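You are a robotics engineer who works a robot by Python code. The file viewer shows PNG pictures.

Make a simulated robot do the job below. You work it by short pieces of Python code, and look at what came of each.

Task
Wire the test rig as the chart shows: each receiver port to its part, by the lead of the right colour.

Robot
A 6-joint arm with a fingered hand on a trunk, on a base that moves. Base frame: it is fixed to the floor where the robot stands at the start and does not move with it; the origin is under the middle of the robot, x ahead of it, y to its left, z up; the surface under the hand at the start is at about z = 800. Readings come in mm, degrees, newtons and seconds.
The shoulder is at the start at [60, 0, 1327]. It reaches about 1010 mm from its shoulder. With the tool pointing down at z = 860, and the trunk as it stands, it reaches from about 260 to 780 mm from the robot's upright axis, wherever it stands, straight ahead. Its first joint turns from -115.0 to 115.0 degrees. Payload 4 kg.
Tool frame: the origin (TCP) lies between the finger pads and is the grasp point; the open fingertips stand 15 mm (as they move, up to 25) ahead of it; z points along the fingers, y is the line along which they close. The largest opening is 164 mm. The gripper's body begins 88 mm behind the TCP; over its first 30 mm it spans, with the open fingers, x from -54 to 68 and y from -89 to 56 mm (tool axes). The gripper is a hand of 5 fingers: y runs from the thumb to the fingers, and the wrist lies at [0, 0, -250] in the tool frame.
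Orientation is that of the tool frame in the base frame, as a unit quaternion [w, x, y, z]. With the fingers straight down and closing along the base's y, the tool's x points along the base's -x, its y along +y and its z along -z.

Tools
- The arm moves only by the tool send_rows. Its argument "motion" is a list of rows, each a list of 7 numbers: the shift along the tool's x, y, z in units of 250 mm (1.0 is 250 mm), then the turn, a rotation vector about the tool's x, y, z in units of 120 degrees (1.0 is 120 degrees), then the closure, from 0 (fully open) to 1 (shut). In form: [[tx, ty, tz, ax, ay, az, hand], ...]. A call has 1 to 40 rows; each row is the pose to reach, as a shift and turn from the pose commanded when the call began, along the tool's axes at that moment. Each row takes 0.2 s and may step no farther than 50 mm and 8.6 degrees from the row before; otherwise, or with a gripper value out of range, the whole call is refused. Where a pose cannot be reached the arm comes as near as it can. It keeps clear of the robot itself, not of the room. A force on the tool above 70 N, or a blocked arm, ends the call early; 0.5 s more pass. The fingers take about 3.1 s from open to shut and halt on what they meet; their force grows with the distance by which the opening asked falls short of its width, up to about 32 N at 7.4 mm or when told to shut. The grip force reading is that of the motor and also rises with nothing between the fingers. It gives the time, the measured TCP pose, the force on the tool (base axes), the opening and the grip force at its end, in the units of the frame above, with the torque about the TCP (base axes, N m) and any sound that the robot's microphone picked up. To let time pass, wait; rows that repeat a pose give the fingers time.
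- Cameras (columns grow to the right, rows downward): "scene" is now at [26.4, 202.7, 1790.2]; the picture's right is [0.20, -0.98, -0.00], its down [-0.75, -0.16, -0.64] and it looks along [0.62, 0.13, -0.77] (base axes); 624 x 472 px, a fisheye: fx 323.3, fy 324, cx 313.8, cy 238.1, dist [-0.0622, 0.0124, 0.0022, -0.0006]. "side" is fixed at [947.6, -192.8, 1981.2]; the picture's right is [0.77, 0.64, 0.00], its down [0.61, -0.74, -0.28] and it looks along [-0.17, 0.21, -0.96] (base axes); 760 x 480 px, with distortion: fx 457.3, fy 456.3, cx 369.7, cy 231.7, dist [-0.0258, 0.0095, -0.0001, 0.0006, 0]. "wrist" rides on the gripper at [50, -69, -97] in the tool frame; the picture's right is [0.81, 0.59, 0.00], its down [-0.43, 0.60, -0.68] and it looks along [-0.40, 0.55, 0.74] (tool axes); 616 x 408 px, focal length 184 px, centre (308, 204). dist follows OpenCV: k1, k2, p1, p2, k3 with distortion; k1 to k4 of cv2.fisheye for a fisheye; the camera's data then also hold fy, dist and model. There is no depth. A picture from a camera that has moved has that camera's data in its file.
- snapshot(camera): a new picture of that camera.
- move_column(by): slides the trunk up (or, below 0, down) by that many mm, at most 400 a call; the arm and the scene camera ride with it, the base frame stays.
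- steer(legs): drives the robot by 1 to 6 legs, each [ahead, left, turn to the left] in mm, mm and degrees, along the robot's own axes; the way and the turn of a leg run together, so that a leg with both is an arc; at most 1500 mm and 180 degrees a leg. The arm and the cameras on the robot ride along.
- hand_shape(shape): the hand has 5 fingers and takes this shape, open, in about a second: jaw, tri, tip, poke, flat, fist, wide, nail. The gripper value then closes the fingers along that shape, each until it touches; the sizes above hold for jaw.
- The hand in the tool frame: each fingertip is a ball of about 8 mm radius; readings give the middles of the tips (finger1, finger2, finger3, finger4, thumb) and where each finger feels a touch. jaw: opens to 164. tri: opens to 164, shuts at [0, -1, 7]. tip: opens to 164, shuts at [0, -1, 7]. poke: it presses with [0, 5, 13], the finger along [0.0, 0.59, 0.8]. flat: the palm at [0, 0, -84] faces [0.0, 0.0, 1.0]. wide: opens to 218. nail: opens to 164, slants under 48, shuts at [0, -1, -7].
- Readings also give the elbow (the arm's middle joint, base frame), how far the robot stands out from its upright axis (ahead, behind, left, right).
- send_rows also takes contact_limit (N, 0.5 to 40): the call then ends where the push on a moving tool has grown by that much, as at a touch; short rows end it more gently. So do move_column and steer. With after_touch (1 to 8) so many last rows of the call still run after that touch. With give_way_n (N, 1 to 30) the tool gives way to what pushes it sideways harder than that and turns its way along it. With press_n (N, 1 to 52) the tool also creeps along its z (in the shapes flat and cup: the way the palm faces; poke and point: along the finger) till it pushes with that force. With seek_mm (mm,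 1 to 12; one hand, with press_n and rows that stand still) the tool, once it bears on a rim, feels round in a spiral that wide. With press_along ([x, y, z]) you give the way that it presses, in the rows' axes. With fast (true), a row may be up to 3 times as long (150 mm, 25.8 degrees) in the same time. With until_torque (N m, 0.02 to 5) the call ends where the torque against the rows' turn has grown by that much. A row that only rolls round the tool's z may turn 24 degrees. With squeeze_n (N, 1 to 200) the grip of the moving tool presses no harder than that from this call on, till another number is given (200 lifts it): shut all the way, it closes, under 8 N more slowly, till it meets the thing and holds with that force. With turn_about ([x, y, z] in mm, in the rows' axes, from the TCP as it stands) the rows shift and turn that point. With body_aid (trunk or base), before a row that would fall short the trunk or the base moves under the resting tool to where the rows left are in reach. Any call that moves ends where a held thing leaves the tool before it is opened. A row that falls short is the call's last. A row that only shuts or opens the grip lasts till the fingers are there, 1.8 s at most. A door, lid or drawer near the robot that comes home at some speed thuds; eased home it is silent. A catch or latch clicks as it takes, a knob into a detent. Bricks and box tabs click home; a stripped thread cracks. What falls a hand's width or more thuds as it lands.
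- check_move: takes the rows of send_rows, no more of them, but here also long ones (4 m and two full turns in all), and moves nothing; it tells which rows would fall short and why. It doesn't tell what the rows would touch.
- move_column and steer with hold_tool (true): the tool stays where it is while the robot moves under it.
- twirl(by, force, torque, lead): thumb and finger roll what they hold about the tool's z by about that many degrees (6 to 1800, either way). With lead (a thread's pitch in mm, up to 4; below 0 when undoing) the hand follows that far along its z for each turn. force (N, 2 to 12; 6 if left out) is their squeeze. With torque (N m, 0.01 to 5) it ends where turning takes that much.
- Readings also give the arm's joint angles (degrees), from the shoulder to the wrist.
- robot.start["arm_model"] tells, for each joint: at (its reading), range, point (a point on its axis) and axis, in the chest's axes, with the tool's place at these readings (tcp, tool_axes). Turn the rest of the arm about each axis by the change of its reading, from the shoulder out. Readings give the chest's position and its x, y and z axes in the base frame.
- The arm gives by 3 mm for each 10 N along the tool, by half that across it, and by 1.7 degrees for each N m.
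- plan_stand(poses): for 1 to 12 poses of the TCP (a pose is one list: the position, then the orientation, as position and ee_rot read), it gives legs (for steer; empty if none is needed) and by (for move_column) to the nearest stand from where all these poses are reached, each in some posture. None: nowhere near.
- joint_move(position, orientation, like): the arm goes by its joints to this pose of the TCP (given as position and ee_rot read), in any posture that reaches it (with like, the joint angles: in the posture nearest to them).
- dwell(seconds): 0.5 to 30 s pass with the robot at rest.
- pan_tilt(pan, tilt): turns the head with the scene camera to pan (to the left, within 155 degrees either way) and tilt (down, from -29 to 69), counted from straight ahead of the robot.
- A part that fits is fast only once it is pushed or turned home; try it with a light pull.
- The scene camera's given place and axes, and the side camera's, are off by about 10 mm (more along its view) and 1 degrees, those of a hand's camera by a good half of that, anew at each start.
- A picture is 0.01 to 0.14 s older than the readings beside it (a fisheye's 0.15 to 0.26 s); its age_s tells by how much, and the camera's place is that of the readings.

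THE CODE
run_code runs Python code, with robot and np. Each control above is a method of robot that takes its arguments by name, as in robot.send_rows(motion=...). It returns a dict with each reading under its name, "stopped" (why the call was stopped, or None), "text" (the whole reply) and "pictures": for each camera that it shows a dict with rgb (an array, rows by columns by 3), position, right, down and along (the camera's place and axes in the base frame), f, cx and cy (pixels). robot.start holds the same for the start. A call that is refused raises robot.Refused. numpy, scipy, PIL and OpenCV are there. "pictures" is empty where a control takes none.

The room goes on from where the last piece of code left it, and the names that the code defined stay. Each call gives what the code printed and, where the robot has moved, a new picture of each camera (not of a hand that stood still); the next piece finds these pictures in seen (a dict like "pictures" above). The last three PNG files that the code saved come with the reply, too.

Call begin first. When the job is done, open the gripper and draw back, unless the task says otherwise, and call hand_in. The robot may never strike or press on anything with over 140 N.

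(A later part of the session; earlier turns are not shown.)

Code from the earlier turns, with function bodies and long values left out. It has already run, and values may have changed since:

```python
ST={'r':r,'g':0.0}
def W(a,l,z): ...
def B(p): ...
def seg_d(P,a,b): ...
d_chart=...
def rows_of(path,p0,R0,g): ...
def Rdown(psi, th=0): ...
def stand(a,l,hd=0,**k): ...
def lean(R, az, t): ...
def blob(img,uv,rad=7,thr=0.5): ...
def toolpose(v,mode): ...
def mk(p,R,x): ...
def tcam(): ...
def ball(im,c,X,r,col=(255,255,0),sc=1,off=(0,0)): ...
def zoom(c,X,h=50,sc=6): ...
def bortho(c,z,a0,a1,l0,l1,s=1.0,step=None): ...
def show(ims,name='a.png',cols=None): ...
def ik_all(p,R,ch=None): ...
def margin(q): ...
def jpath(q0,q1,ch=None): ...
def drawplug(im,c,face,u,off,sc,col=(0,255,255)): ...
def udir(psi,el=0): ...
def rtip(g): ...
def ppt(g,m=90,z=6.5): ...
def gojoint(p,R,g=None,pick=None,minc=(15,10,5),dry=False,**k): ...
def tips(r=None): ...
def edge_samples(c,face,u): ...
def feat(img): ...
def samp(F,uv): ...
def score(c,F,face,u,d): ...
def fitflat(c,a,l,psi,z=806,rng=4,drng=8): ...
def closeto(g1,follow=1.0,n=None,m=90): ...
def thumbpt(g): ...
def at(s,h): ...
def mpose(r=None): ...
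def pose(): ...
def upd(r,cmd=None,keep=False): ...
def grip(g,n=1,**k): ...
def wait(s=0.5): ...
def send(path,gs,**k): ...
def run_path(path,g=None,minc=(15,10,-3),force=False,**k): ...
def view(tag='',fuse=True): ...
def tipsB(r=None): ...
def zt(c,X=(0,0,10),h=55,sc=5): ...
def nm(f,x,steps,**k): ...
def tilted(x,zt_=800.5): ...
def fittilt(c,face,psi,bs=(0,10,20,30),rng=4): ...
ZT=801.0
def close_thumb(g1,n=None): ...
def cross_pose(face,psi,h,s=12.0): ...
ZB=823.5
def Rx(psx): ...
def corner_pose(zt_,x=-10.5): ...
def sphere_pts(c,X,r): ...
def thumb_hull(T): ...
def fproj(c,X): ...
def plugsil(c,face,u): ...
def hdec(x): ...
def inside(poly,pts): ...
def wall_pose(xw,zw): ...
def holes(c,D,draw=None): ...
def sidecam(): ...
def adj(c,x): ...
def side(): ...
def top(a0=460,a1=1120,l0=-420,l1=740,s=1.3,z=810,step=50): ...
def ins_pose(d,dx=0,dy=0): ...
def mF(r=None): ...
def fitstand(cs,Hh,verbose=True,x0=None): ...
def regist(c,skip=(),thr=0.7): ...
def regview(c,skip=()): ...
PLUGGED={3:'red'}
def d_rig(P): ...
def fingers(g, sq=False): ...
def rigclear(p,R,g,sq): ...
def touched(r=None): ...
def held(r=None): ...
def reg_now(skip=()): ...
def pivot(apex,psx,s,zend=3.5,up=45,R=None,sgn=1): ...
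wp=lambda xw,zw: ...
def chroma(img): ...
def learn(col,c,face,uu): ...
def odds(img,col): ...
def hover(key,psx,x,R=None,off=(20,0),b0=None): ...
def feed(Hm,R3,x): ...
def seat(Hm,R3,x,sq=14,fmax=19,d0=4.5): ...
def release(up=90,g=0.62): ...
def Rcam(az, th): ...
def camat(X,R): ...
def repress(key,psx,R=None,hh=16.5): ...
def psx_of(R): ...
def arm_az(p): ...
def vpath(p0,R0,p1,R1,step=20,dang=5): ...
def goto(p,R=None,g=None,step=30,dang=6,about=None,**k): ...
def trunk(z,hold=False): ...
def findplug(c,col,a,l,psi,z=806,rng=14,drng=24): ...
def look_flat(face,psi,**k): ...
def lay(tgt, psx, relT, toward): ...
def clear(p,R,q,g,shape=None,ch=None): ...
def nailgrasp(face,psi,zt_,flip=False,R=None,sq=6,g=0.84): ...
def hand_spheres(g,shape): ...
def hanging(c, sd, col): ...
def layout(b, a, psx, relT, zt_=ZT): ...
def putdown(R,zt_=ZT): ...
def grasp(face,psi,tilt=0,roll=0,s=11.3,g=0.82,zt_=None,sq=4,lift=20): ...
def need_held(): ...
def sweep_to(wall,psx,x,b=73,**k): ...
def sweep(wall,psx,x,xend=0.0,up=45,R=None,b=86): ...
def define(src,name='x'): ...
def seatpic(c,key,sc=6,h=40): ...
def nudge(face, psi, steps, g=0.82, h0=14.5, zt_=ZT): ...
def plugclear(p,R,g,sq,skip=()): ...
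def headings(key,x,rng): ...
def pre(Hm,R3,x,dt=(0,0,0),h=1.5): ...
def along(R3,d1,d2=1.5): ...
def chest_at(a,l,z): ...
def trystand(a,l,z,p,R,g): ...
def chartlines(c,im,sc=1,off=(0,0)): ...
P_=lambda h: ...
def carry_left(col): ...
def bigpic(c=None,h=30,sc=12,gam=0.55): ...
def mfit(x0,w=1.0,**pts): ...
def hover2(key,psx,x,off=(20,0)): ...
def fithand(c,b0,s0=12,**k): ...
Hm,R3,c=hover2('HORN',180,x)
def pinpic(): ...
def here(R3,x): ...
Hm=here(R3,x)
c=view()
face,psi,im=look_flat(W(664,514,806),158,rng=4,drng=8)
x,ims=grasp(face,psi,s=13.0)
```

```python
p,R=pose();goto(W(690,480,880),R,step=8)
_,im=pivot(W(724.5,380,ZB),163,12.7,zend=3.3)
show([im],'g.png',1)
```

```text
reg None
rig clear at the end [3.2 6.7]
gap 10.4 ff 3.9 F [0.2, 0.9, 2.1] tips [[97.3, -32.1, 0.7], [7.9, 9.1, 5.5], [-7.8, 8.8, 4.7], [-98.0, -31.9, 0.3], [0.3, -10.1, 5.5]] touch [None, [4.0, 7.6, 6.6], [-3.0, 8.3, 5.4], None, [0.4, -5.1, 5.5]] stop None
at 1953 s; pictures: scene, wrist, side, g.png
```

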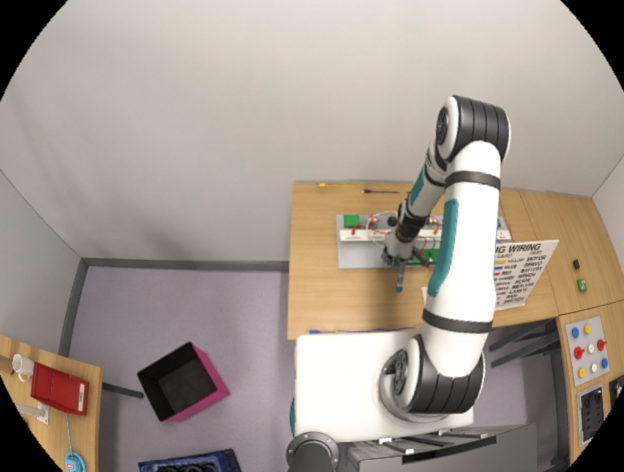

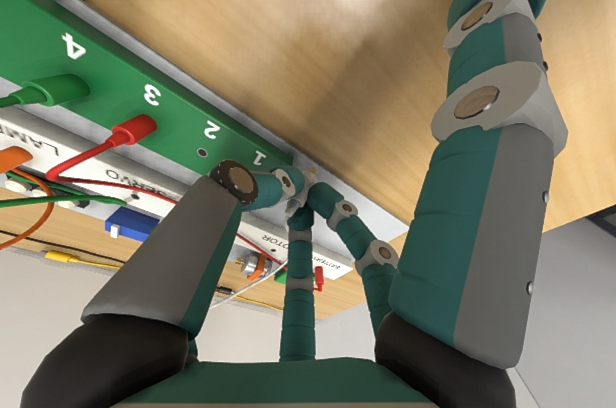

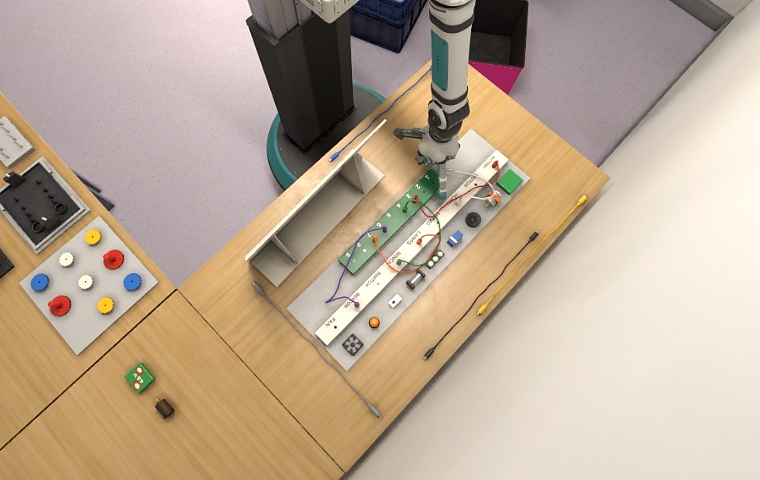

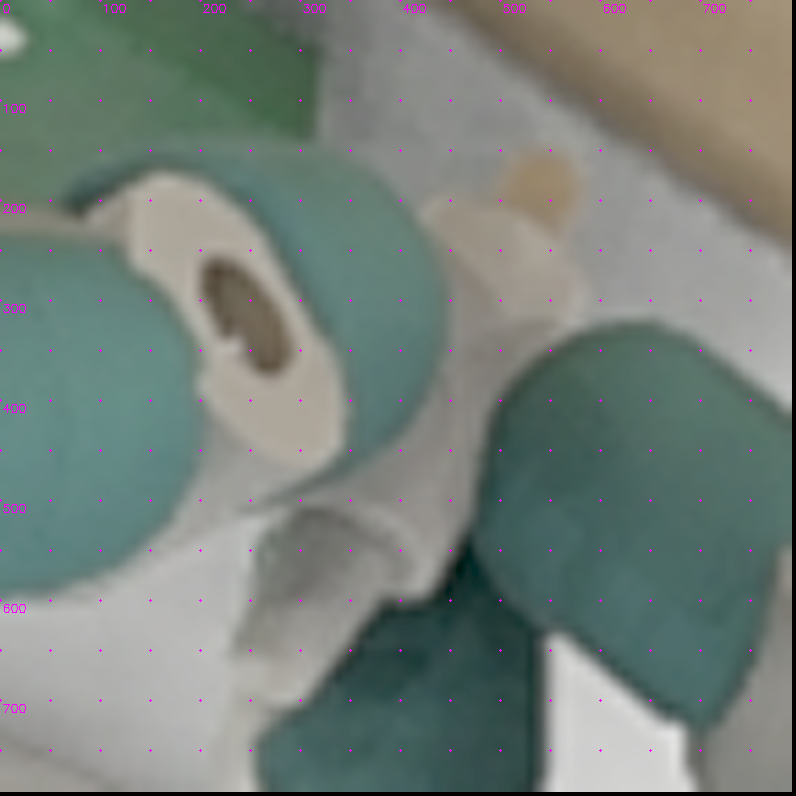

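```python
x,im=mfit([60,0,0,14,1.5],ball=(542,186),rear=(342,542),cone=(266,678))
_,im2=sweep_to(W(779,366,ZB),180,x,b=83);tips()
show([im[::2,::2]],'f.png',1);show([im2],'g.png',1)
```

```text
mfit [62.2  1.9 -0.7 15.   1.6] 2.4 tip [12.2  1.1 28.3] centre [0.6 0.3 6.2]
reg (array([-0.2,  1.5]), 1)
hc [11.1  1.  26.1] z0 21.0 xend 5.8 rig clear [8.3 8.5] [6.5 9.5]
gap 8.4 ff 3.1 F [-0.9, -0.1, -0.3] tips [[102.0, -32.8, -2.7], [6.8, 9.1, 5.5], [-6.5, 9.0, 6.0], [-101.4, -32.5, -2.6], [0.3, -10.1, 5.5]] touch [None, None, [-4.0, 5.7, 6.0], None, [-1.1, -4.9, 4.8]] stop None
at 1962 s; pictures: scene, wrist, side, f.png, g.png
```

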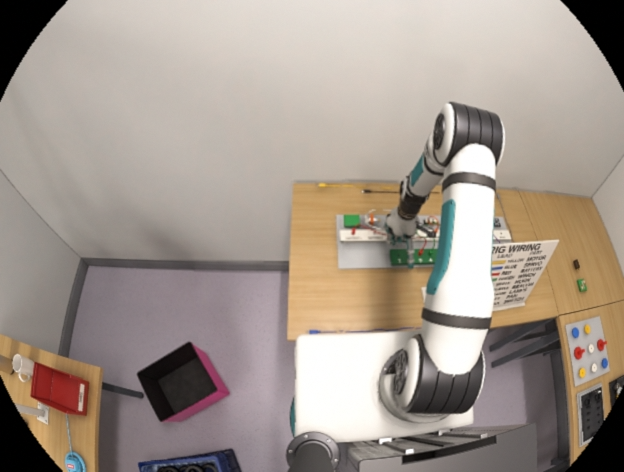

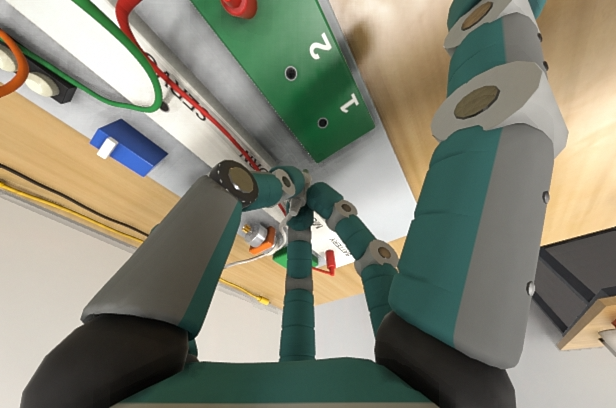

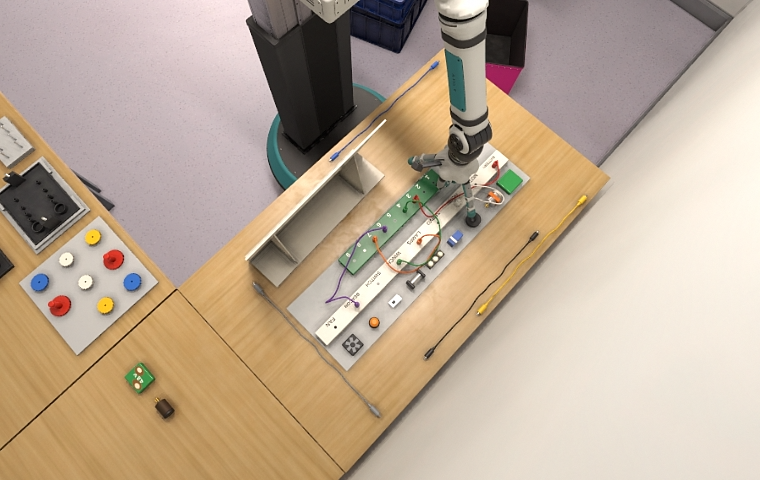

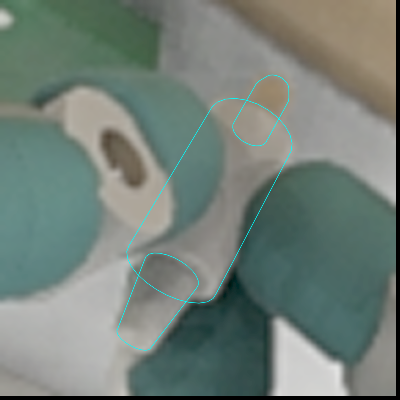

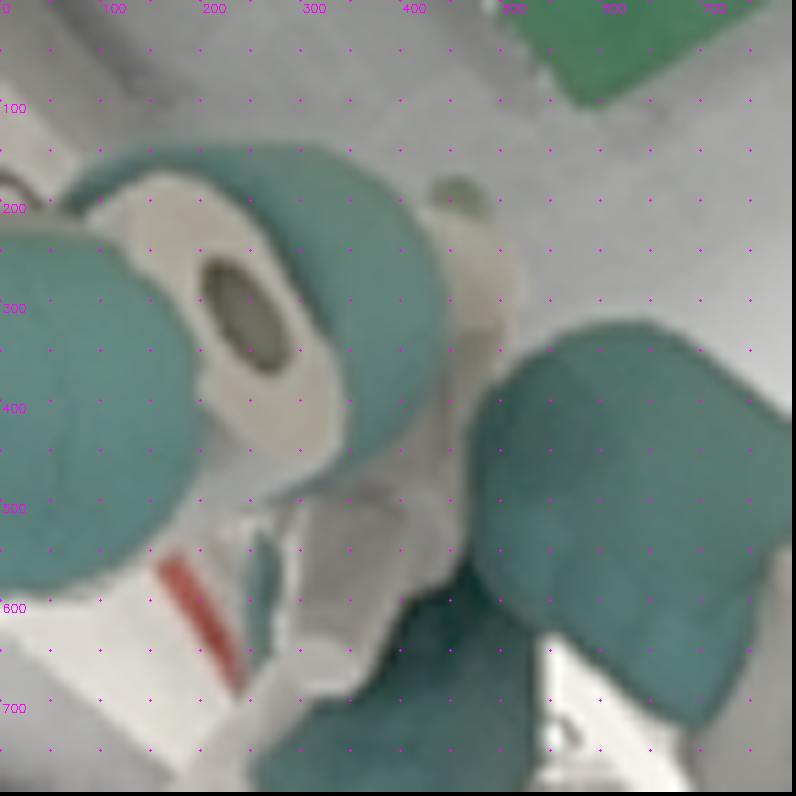

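```python
x,im=mfit([80,0,0,15,1.5],ball=(457,210),rear=(368,527),cone=(322,665))
grip(1.0,3,squeeze_n=6);tips()
headings(5,x,[80,90,100,260,270,280])
R=Rx(180);p,_=pose();goto(np.r_[p[:2],1000],R,step=11)
goto(W(850,290,1110),R,step=12);need_held()
stand(235,80,hold_tool=True)
goto(W(935,250,1060),Rx(200),step=12);goto(W(930,230,965),step=10);
goto(W(775,215,955),Rx(270),step=10,dang=5);need_held();wait()
show([bigpic(h=36,sc=11)],'g.png',1)
```

```text
mfit [78.6  1.1  0.3 15.4  1.5] 7.3 tip [ 4.7  0.7 31.5] centre [-0.3  0.2  6.6]
gap 8.1 ff 5.1 F [0.4, -0.7, -0.1] tips [[93.2, -31.1, 2.7], [6.5, 8.1, 5.3], [-6.5, 9.0, 6.0], [-93.7, -30.2, 2.2], [-0.2, -8.7, 4.7]] touch [None, [2.6, 4.4, 5.6], [-4.9, 5.5, 4.2], None, [-1.5, -4.4, 5.2]] stop None
80 plugs [9.5, 11.7, 11.7, 13.9] splayed [np.float64(7.6), np.float64(16.2)]
90 plugs [15.4, 15.5, 16.6, 19.7] splayed [np.float64(7.6), np.float64(21.1)]
100 plugs [9.1, 11.2, 11.3, 13.6] splayed [np.float64(7.6), np.float64(16.0)]
260 plugs [9.5, 11.7, 11.7, 13.9] splayed [np.float64(7.6), np.float64(16.2)]
270 plugs [15.4, 15.5, 16.6, 17.8] splayed [np.float64(8.9), np.float64(23.4)]
280 plugs [9.1, 11.2, 11.3, 13.6] splayed [np.float64(7.6), np.float64(16.0)]
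stand [231.1  81.9] 0.5 None
at 1986 s; pictures: scene, wrist, side, g.png
```

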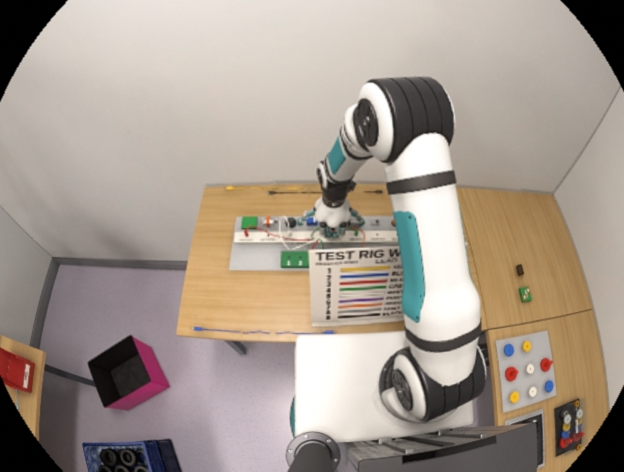

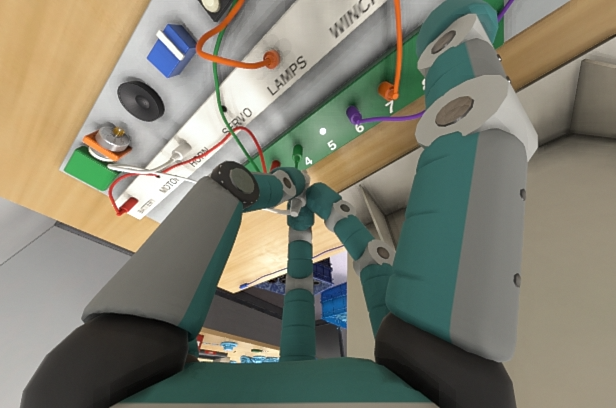

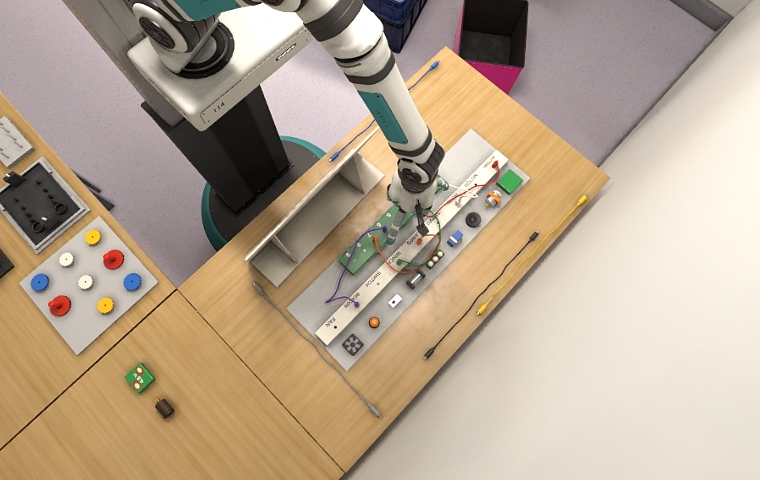

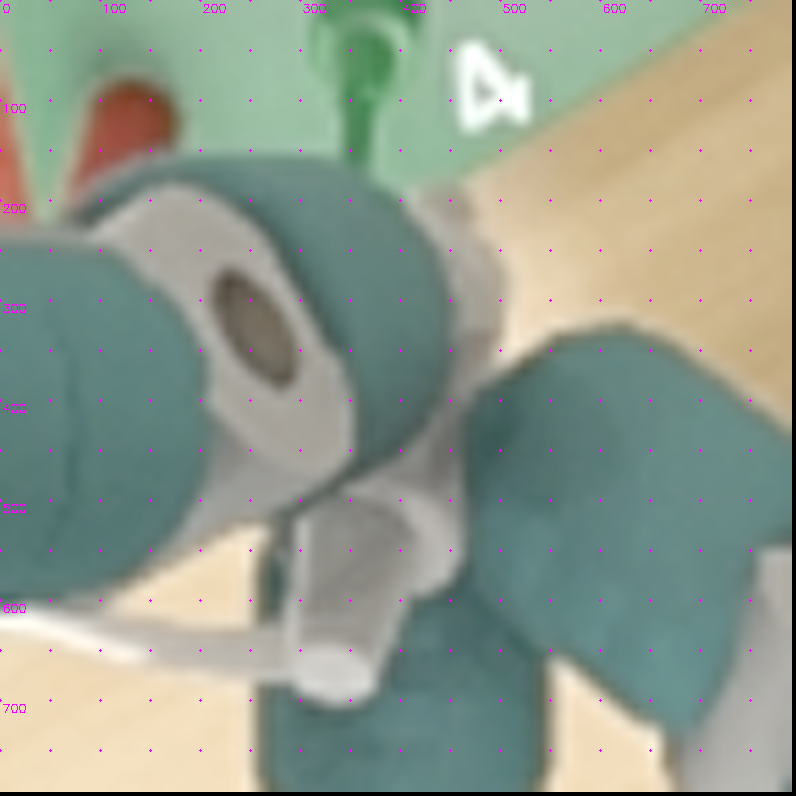

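```python
x,im=mfit(x,ball=(443,218),rear=(374,535),cone=(332,675))
Hm,R3,c=hover2(5,270,x,off=(16,0))
bigpic(c,h=36,sc=6);im2,off,sc=ST['big'];im2=im2.copy();drawplug(im2,tcam(),*hdec(x),off,sc)
ims=pre(Hm,R3,x);print(mF());show([im2]+ims,'f.png',4)
```

```text
mfit [80.4 -0.2  0.9 15.4  2.1] 12.3 tip [ 3.4  0.7 31.7] centre [-0.8  0.8  6.6]
reg (array([-0.5,  0.4]), 2)
hole 5 [-0.1 -0.2] 1.03
[0.1 0.4 0.2]
at 1992 s; pictures: scene, wrist, side, f.png
```

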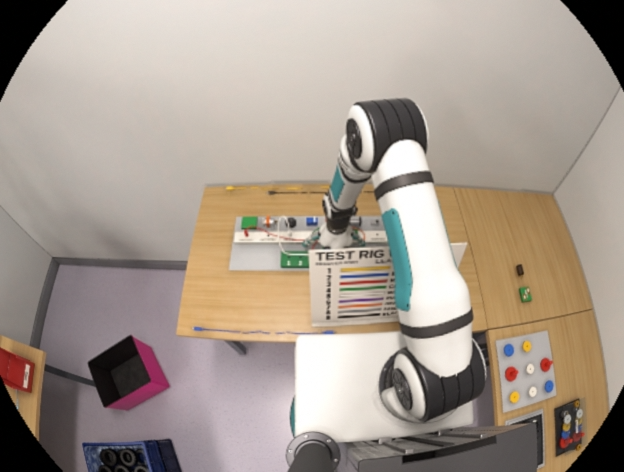

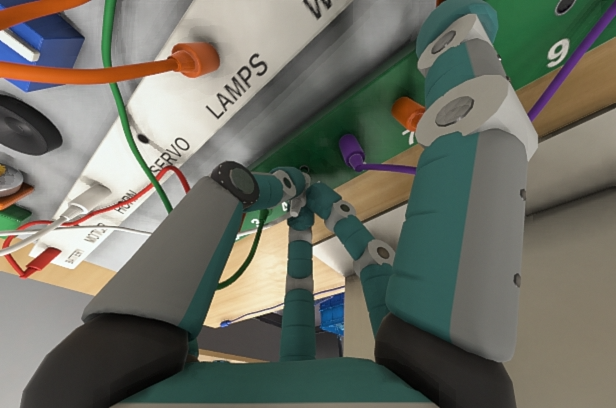

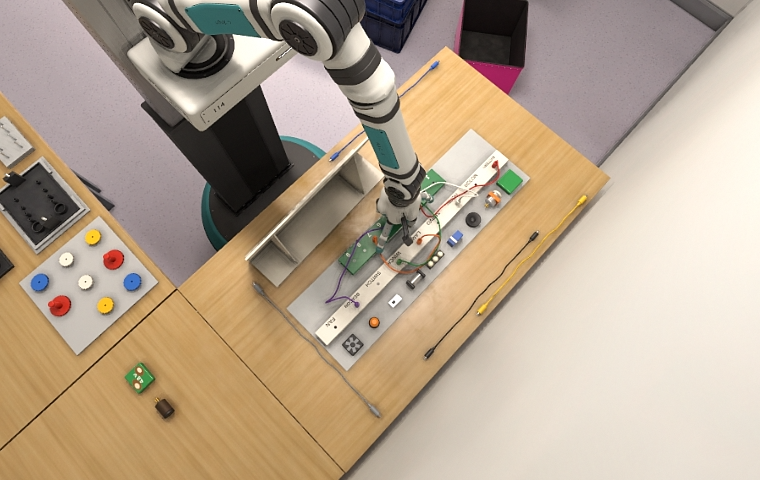

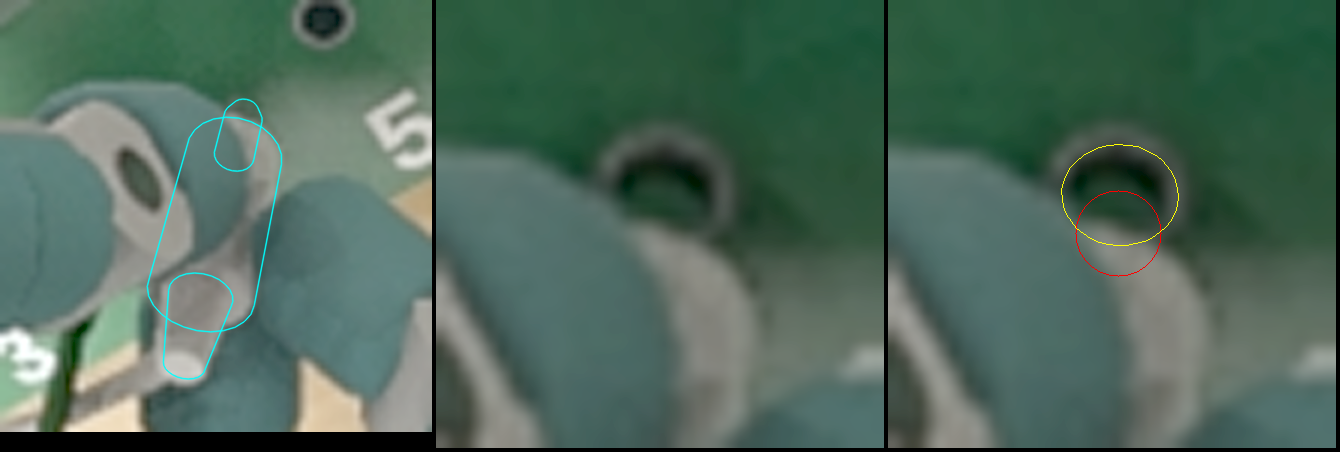

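```python
im=along(R3,(-0.1,0.9,4.0),1.0);im=pinpic();F=mF()
show([im],'f.png',1)
```

```text
fed [0.2 0.5 1.8] None
at 1995 s; pictures: scene, wrist, side, f.png
```

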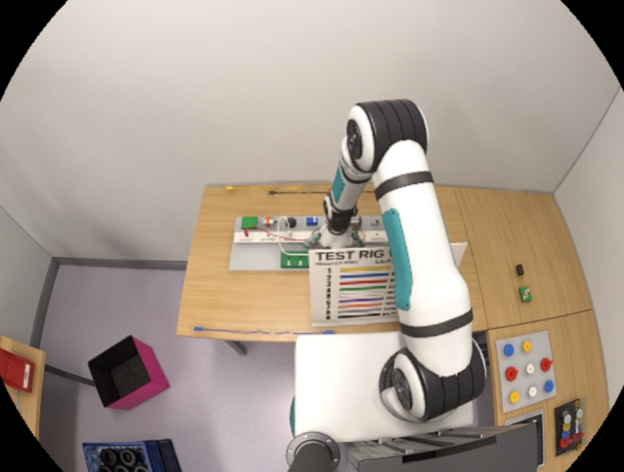

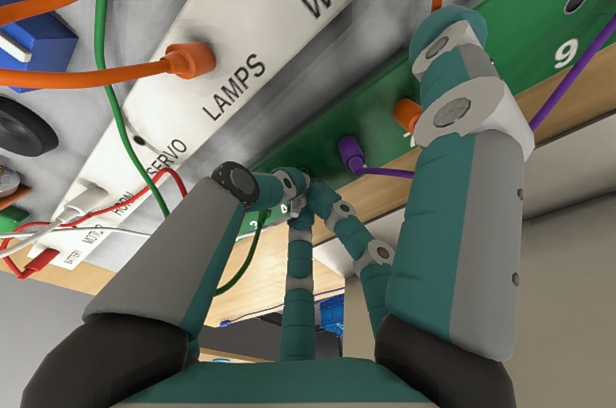

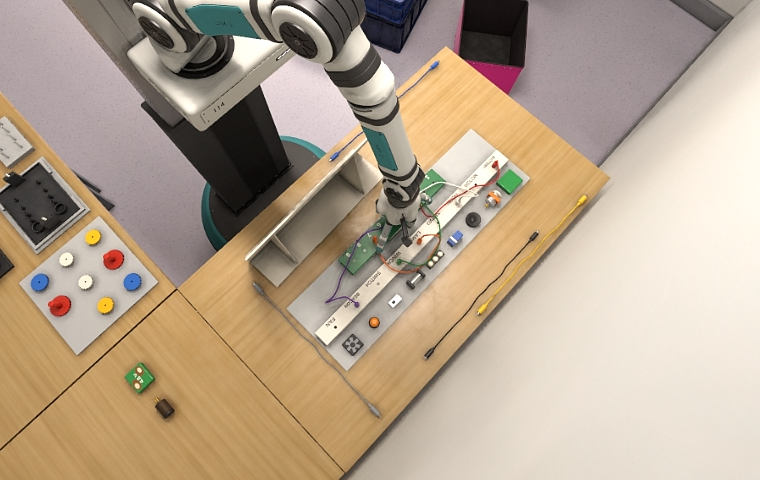

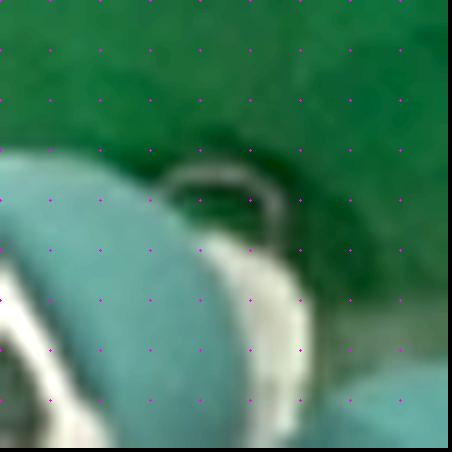

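```python
Hm=here(R3,x)
dep,Fp=seat(Hm,R3,x);print(tipsB()[[1,2,4],2]-ZB)
PLUGGED[5]='white'
c=release(up=120);show(seatpic(c,5),'f.png',2)
```

```text
upright [-0.7  1.   3.5] None
  d 6.0 depth 3.8 F [-0.3  0.8  4.1] gap 7.4  
  d 7.5 depth 3.9 F [-0.8  0.5  5.7] gap 7.4  
  d 9.0 depth 4.2 F [-0.9  0.6  6.8] gap 7.3  
  d 10.5 depth 6.1 F [-1.   0.4  9.4] gap 7.3  
  d 11.7 depth 6.5 F [-1.6  0.  12.2] gap 7.4  
  d 12.9 depth 6.4 F [-1.3  0.5 11.6] gap 7.4  
  d 14.1 depth 10.0 F [0.2 0.2 7.6] gap 7.4  
  d 15.6 depth 10.4 F [ 0.4 -0.5 10.4] gap 7.3  
  d 16.8 depth 11.1 F [-0.  -1.1 12.5] gap 7.3  
  d 18.0 depth 11.5 F [ 0.7 -1.6 15. ] gap 7.4  
  d 19.2 depth 12.2 F [-0.5 -2.3 17.7] gap 7.8  
  d 20.4 depth 12.6 F [-0.8 -2.3 19.9] gap 7.9  
unloaded depth 9.9 F [ 1.1 -2.6  0.5]; pull 0.2 N; end [-0.1  0.4  3.4]
[16.9 15.9 16.9]
at 2024 s; pictures: scene, wrist, side, f.png
```

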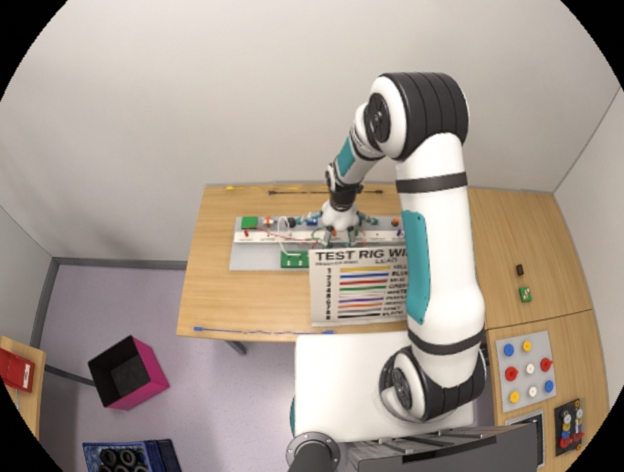

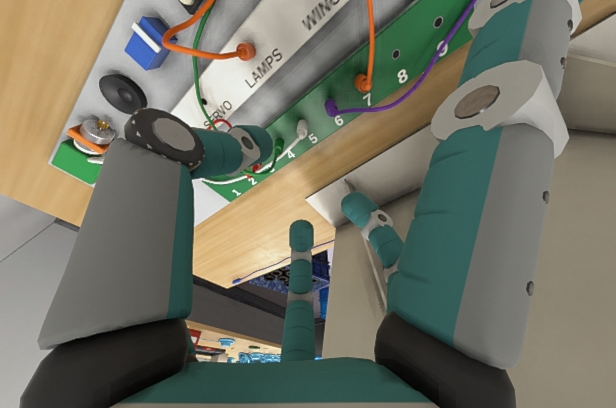

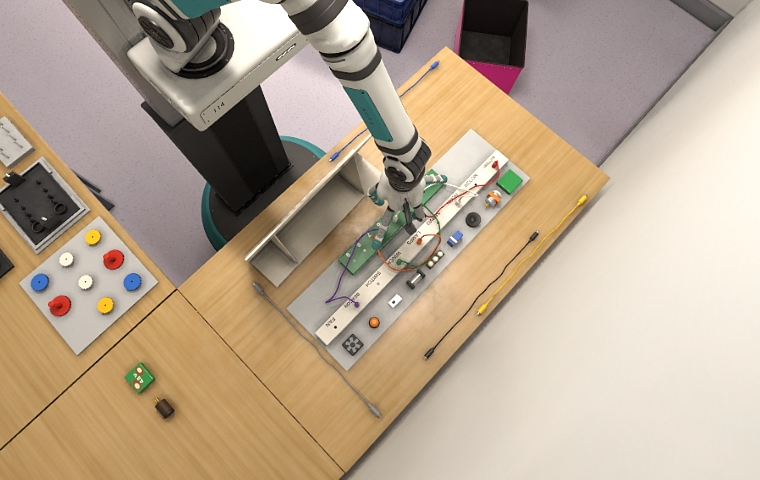

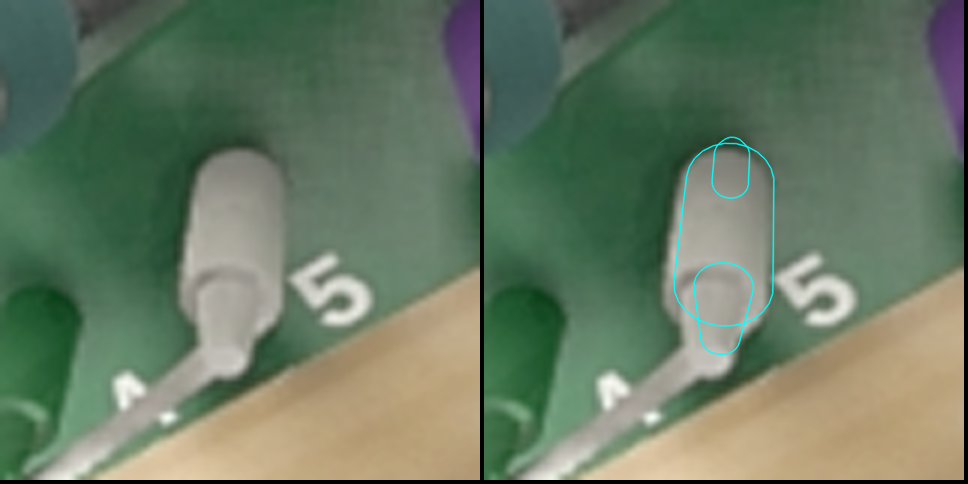

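```python
im=repress(5,270,hh=18)
c=release(up=120);ims=seatpic(c,5)
goto(W(800,200,1100),step=20);goto(W(800,-100,1150),Rx(200),step=25)
show(ims+[top(660,960,-200,580,1.6,ZB+10)],'f.png',3)
```

```text
reg (array([-0. , -0.3]), 1)
rig clear [ 8.8 27.1]
gap 7.9 ff 12.3 F [-0.8, -0.9, -0.3] tips [[89.2, -30.8, 4.5], [5.1, 8.9, 6.9], [-7.7, 9.7, 5.8], [-90.0, -30.2, 4.3], [-0.2, -11.9, 6.3]] touch [None, [3.3, 5.6, 6.5], [-5.1, 4.6, 5.7], None, [-0.7, -6.0, 6.2]] stop None
  d 1.5 sank -0.7 F [-0.6 -2.8  2.7] 
  d 3.0 sank -0.5 F [-2.2 -1.1  5. ] 
  d 4.5 sank 2.5 F [-0.7 -0.9  8. ] 
  d 6.0 sank 2.8 F [-1.3 -2.8 10.7] 
  d 7.5 sank 3.0 F [-0.6 -2.  12.3] 
  d 9.0 sank 1.6 F [-2.7 -2.5 17.3] 
  d 10.5 sank 3.2 F [-3.1 -2.2 20.5] 
unloaded sank 0.1 [ 1.9 -1.6 -0.3]
at 2057 s; pictures: scene, wrist, side
```

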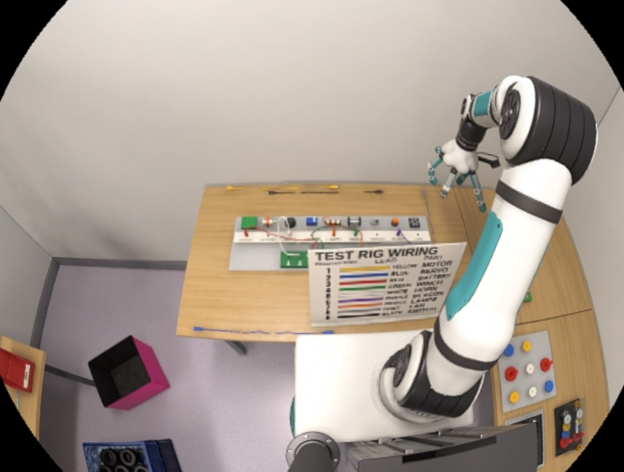

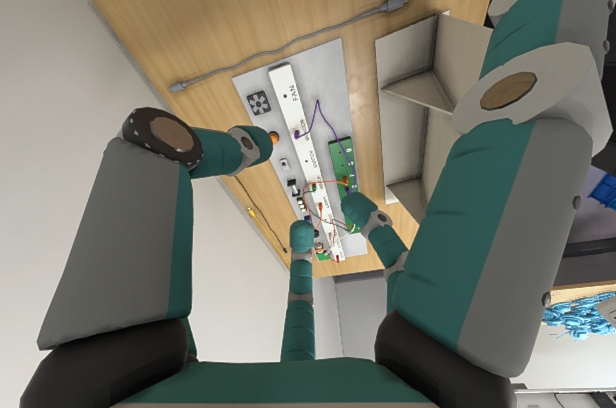

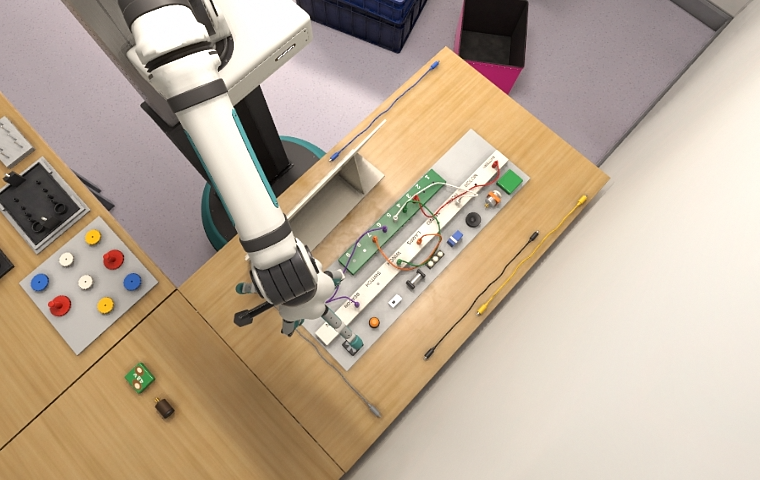

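```python
show(ims,'f.png',2);show([top(660,960,-200,580,1.6,ZB+10)],'t.png',1)
```

```text
at 2057 s; pictures: f.png, t.png
```

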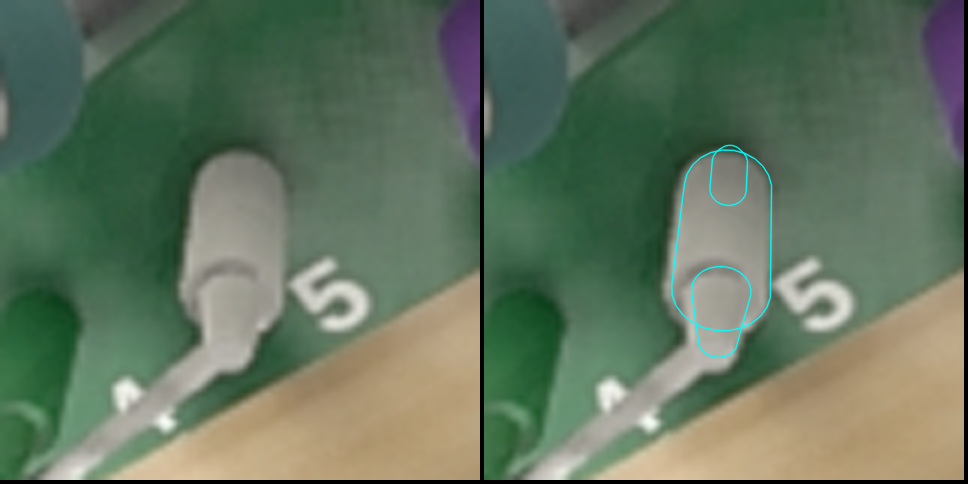

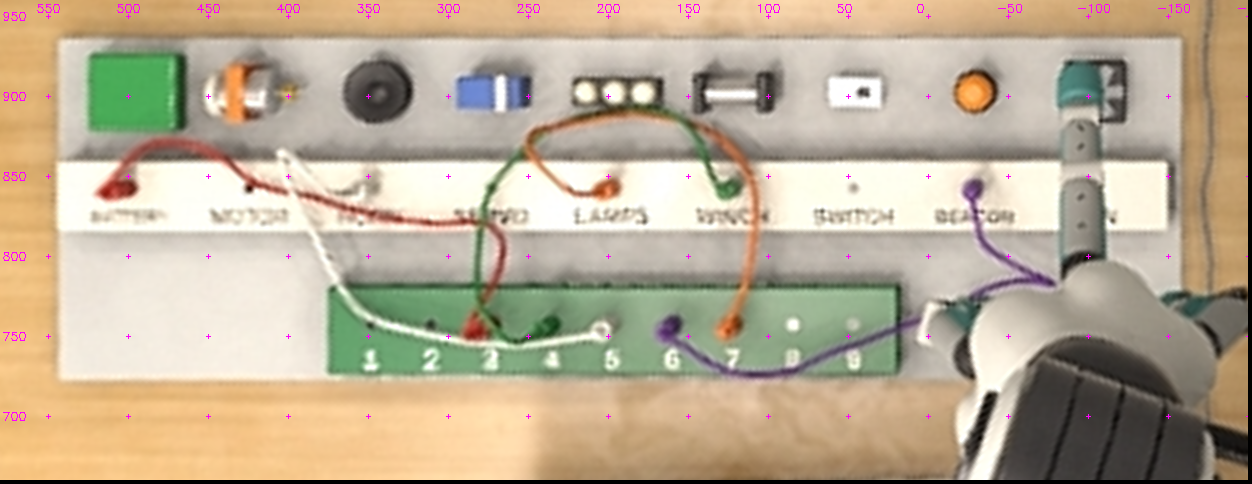

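```python
def hs_clear(p,R,g,shape='tip'):
    S=hand_spheres(g,shape);P=S[:,:3]@R.T+p;d=d_chart(P)-S[:,3];i=d.argmin();z=P[:,2]-S[:,3]-ZT;return round(d[i],1),S[i],round(z.min(),1),S[z.argmin()]
for roll in (8,12,16,20):
    R=lean(Rx(180),90,roll);p=W(630,-179,ZT+9)-R@np.array([0,-23,6.5]);p+=W(0,-179-B(p+R@np.array([0,-1.4,6.5]))[1],0)
    print(roll,hs_clear(p,R,0.82),trystand(231,82,1310,p,R,0.82)[0],'finger tip z',round((p+R@np.array([13,18,6.5]))[2]-ZT,1))
PLUGGED['FAN']='x'
for psx in range(325,351,5):
    R1=Rx(psx);p=W(858,-149,ZB)-R1@np.array([-10,-1.2,3.5]);print(psx,rigclear(p,R1,1,True),plugclear(p,R1,1,True),'pin',B(p+R1@np.array([12,0,28])))
for l_ in (-135,-70,-10):
    R2=Rx(0);p=W(814,l_,ZB)-R2@np.array([6,0,20]);print('sweep',l_,rigclear(p,R2,1,True),plugclear(p,R2,1,True))
del PLUGGED['FAN']
```

```text
8 (np.float64(-1.5), array([   0.,    0., -115.,   56.]), np.float64(0.5), array([  0. , -22.8,   7. ,   8. ])) [ -1.5 349.8   1.5] finger tip z 14.7
12 (np.float64(4.8), array([ 27. ,  37.2, -85. ,  12. ]), np.float64(0.6), array([  0. , -22.8,   7. ,   8. ])) [  4.8 349.8   1.6] finger tip z 17.5
16 (np.float64(8.3), array([13.4, 18.4,  7. ,  8. ]), np.float64(0.6), array([  0. , -22.8,   7. ,   8. ])) [  8.3 349.8   1.6] finger tip z 20.3
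20 (np.float64(10.7), array([ 28.8,  39.6, -62. ,  11. ]), np.float64(0.6), array([  0. , -22.8,   7. ,   8. ])) [ 10.7 349.8   1.6] finger tip z 23.0
325 [ 2.1 -2.1] 21.1 pin [ 875.3 -162.6  799. ]
330 [2.5 3.9] 23.8 pin [ 876.5 -161.   799. ]
335 [2.9 9.4] 26.9 pin [ 877.4 -159.4  799. ]
340 [2.1 9.5] 25.0 pin [ 878.3 -157.7  799. ]
345 [1.7 9.5] 21.6 pin [ 878.9 -155.9  799. ]
350 [1.8 9.5] 18.1 pin [ 879.5 -154.   799. ]
sweep -135 [4.5 9.5] 17.6
sweep -70 [-2.6 -6.5] 0.0
sweep -10 [1.7 4.7] 1.7
at 2057 s; pictures: none, as the robot has not moved
```

```python
goto(W(720,-270,1000),Rx(180),g=0.82,step=20);goto(W(635,-225,860),step=12);wait();c=view()
face,psi,sc=fitflat(c,617,-176,180,z=806,rng=8,drng=10);print(B(face),psi,sc)
im,off=zoom(c,face-10*udir(psi),42,5);drawplug(im,c,face,udir(psi),off,5)
show([im,bortho(c,806,570,690,-220,-120,4,20)],'f.png',2)
```

```text
[ 625.  -177.4  806. ] 191.42838580750828 0.11824612900561453
at 2065 s; pictures: scene, wrist, side, f.png
```

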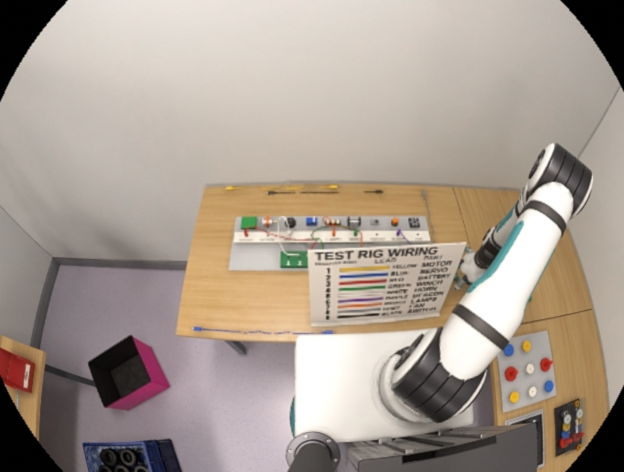

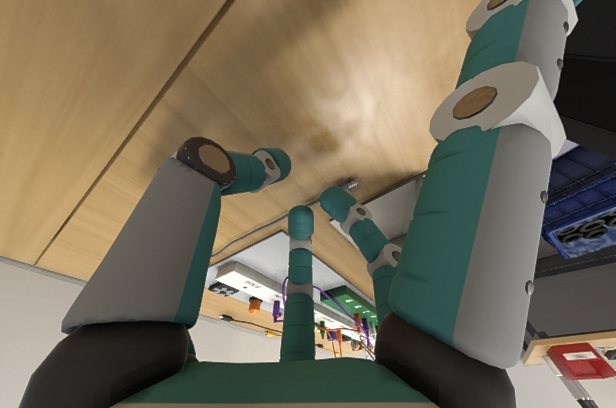

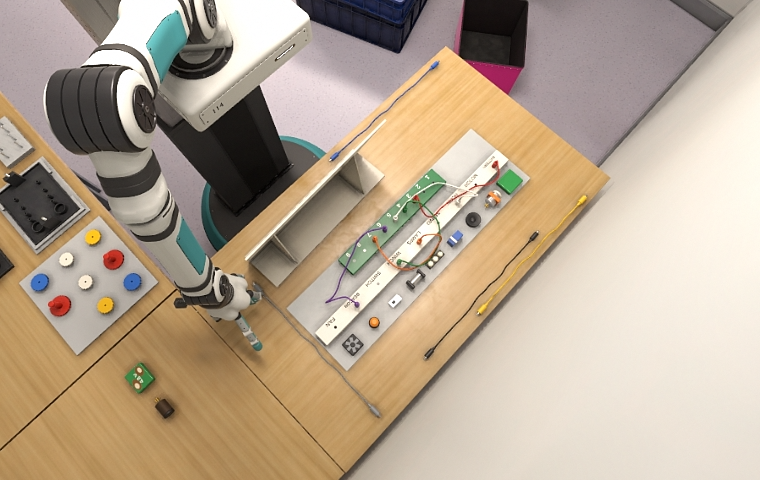

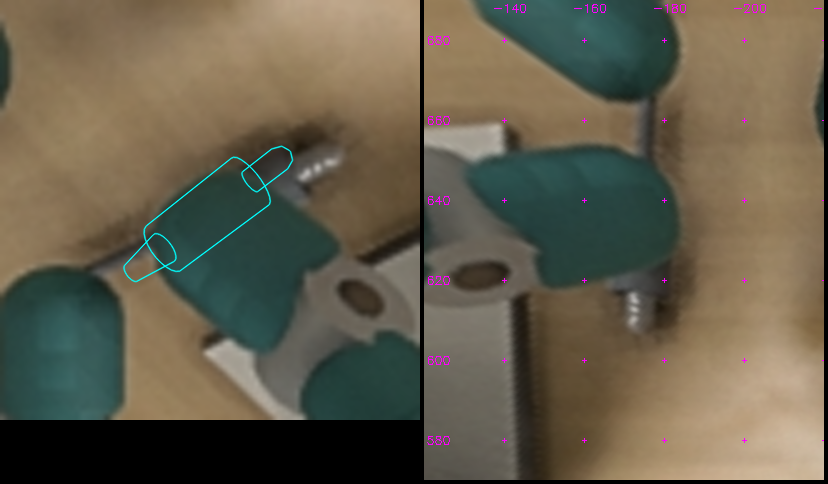

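```python
R=lean(Rx(180),90,10);TH=np.array([0,-22.8,7.]);FG=np.array([0,18.4,7.])
def P_(a,l,h):  # l: where the two fingertips are, h: thumb centre above the bench
    p=W(a,l,0)-R@FG;p[2]=ZT+h-(R@TH)[2];return p
ST['minc']=(-2,10,-3)
try:
    goto(P_(630,-200,30),R,step=8,dang=3)
    r=goto(P_(630,-162,26),R,step=3,contact_limit=2.0);print(mF());assert not r['stopped']
    r=goto(P_(630,-162,9.5),R,step=2,contact_limit=2.0);print(mF(),tipsB()[[1,2,4]]);im0=zt(view(fuse=False),h=42,sc=5)
    r=goto(P_(630,-195,9.5),R,step=3,contact_limit=4);im1=zt(view(fuse=False),h=42,sc=5)
    R=lean(Rx(180),90,3);r=goto(P_(632,-215,9.5),R,step=3,dang=1,contact_limit=4)
    r=goto(P_(640,-245,9.5),R,step=3,contact_limit=4)
    p,_=pose();goto(p+[0,0,35],Rx(180),step=6,dang=1)
finally: ST['minc']=None
grip(0.72,2);wait();c=view();show([im0,im1,bortho(c,806,580,700,-310,-200,3.6,20)],'f.png',3)
```

```text
[0.1 0.2 0.4]
[-0.  -0.8  0.3] [[ 616.5 -161.3  818.9]
 [ 644.1 -161.3  817.8]
 [ 629.7 -201.5  811.5]]
STOPPED stopped in row 9: the force on the tool changed by as much as was aske
STOPPED stopped in row 3: the force on the tool changed by as much as was aske
STOPPED stopped in row 2: the force on the tool changed by as much as was aske
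at 2079 s; pictures: scene, wrist, side, f.png
```

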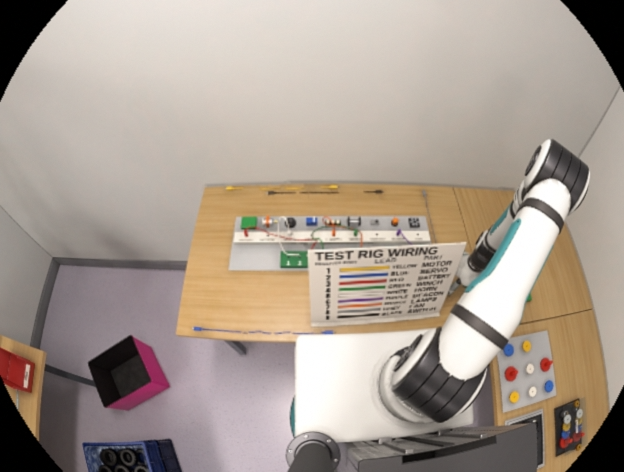

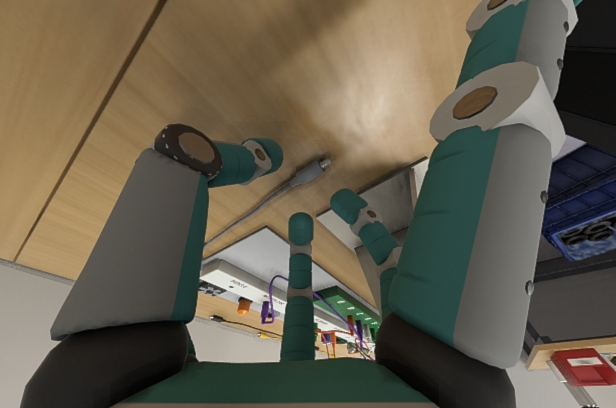

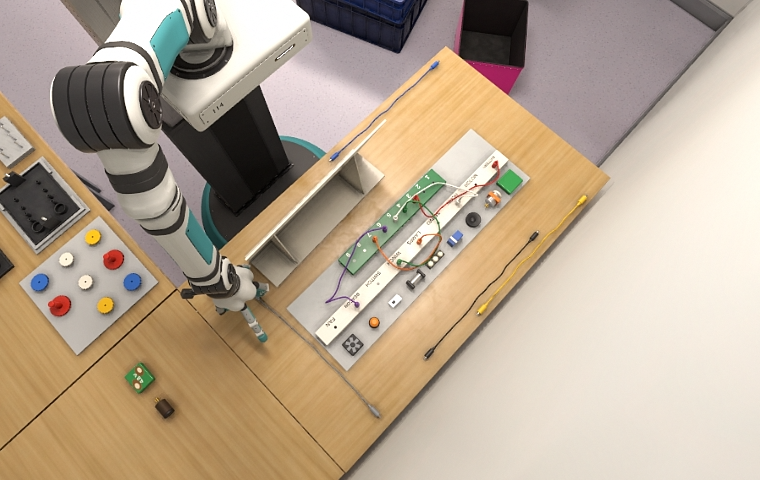

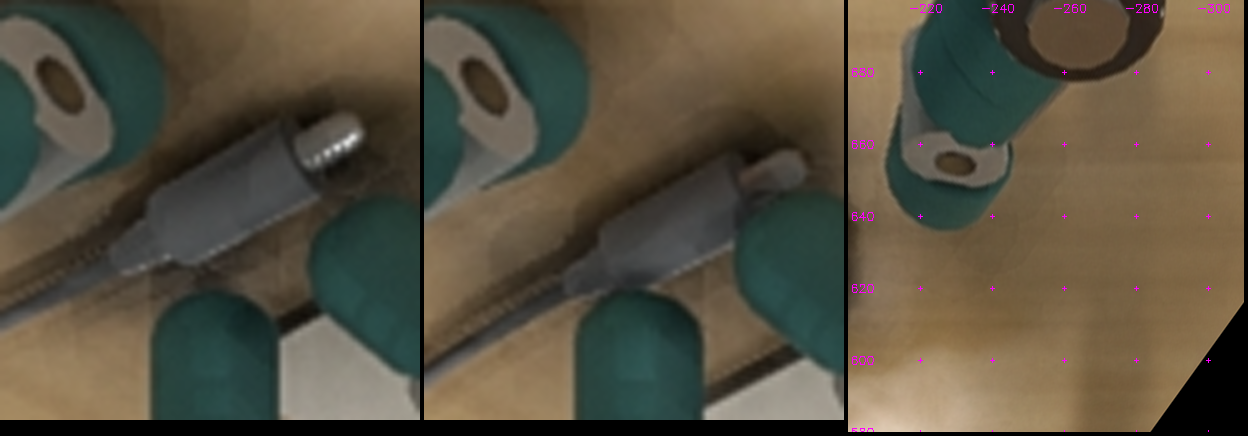

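```python
face,psi,sc=fitflat(c,617,-197,180,z=806,rng=9,drng=12);print(B(face),psi,sc)
im,off=zoom(c,face-10*udir(psi),42,5);drawplug(im,c,face,udir(psi),off,5);show([im],'f.png',1)
R=lean(Rx(psi),90,4);m=B(face-12*udir(psi));print(hs_clear(P_(m[0],m[1]+16,9),R,0.84))
```

```text
[ 619.7 -191.2  806. ] 180.5061493970772 0.1250812132791871
(np.float64(5.7), array([   0.,    0., -115.,   56.]), np.float64(1.1), array([  0. , -21.1,   7. ,   8. ]))
at 2079 s; pictures: f.png
```

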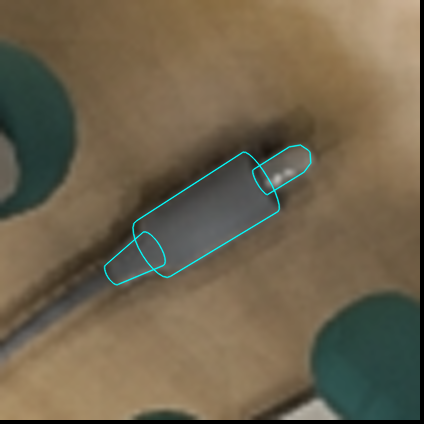

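```python
learn('grey',view(fuse=False),face,udir(psi));ST['col']='grey'
FG=np.array([0,16.5,7.]);TH=np.array([0,-21,7.]);a_=m[0]
ST['minc']=(-2,10,-3)
try:
    r=goto(P_(a_,-176,28),R,g=0.85,step=3,dang=1,contact_limit=2.0);assert not r['stopped']
    r=goto(P_(a_,-176,8.6),R,step=2,contact_limit=2.0);print(mF(),tipsB()[[1,2,4]]);im0=zt(view(fuse=False),h=42,sc=5)
    r=goto(P_(a_,-200,8.8),R,step=3,contact_limit=4);im1=zt(view(fuse=False),h=42,sc=5)
    if not r['stopped']:
        R=Rx(180);r=goto(P_(a_+2,-220,9.3),R,step=3,dang=1,contact_limit=4)
        r=goto(P_(a_+8,-248,9.3),R,step=3,contact_limit=4)
    p,_=pose();goto(p+[0,0,35],R,step=6,dang=1)
finally: ST['minc']=None
grip(0.72,2);wait();c=view();print(B(pose()[0]));show([im0,im1,bortho(c,806,580,700,-310,-180,3.2,20)],'f.png',3)
```

```text
colour grey [33. 33. 33.] 95
[-0.2  0.2 -1. ] [[ 621.8 -176.3  812.3]
 [ 645.  -175.   812.6]
 [ 633.6 -212.   810.2]]
[ 640.  -265.3  852.3]
at 2094 s; pictures: scene, wrist, side, f.png
```

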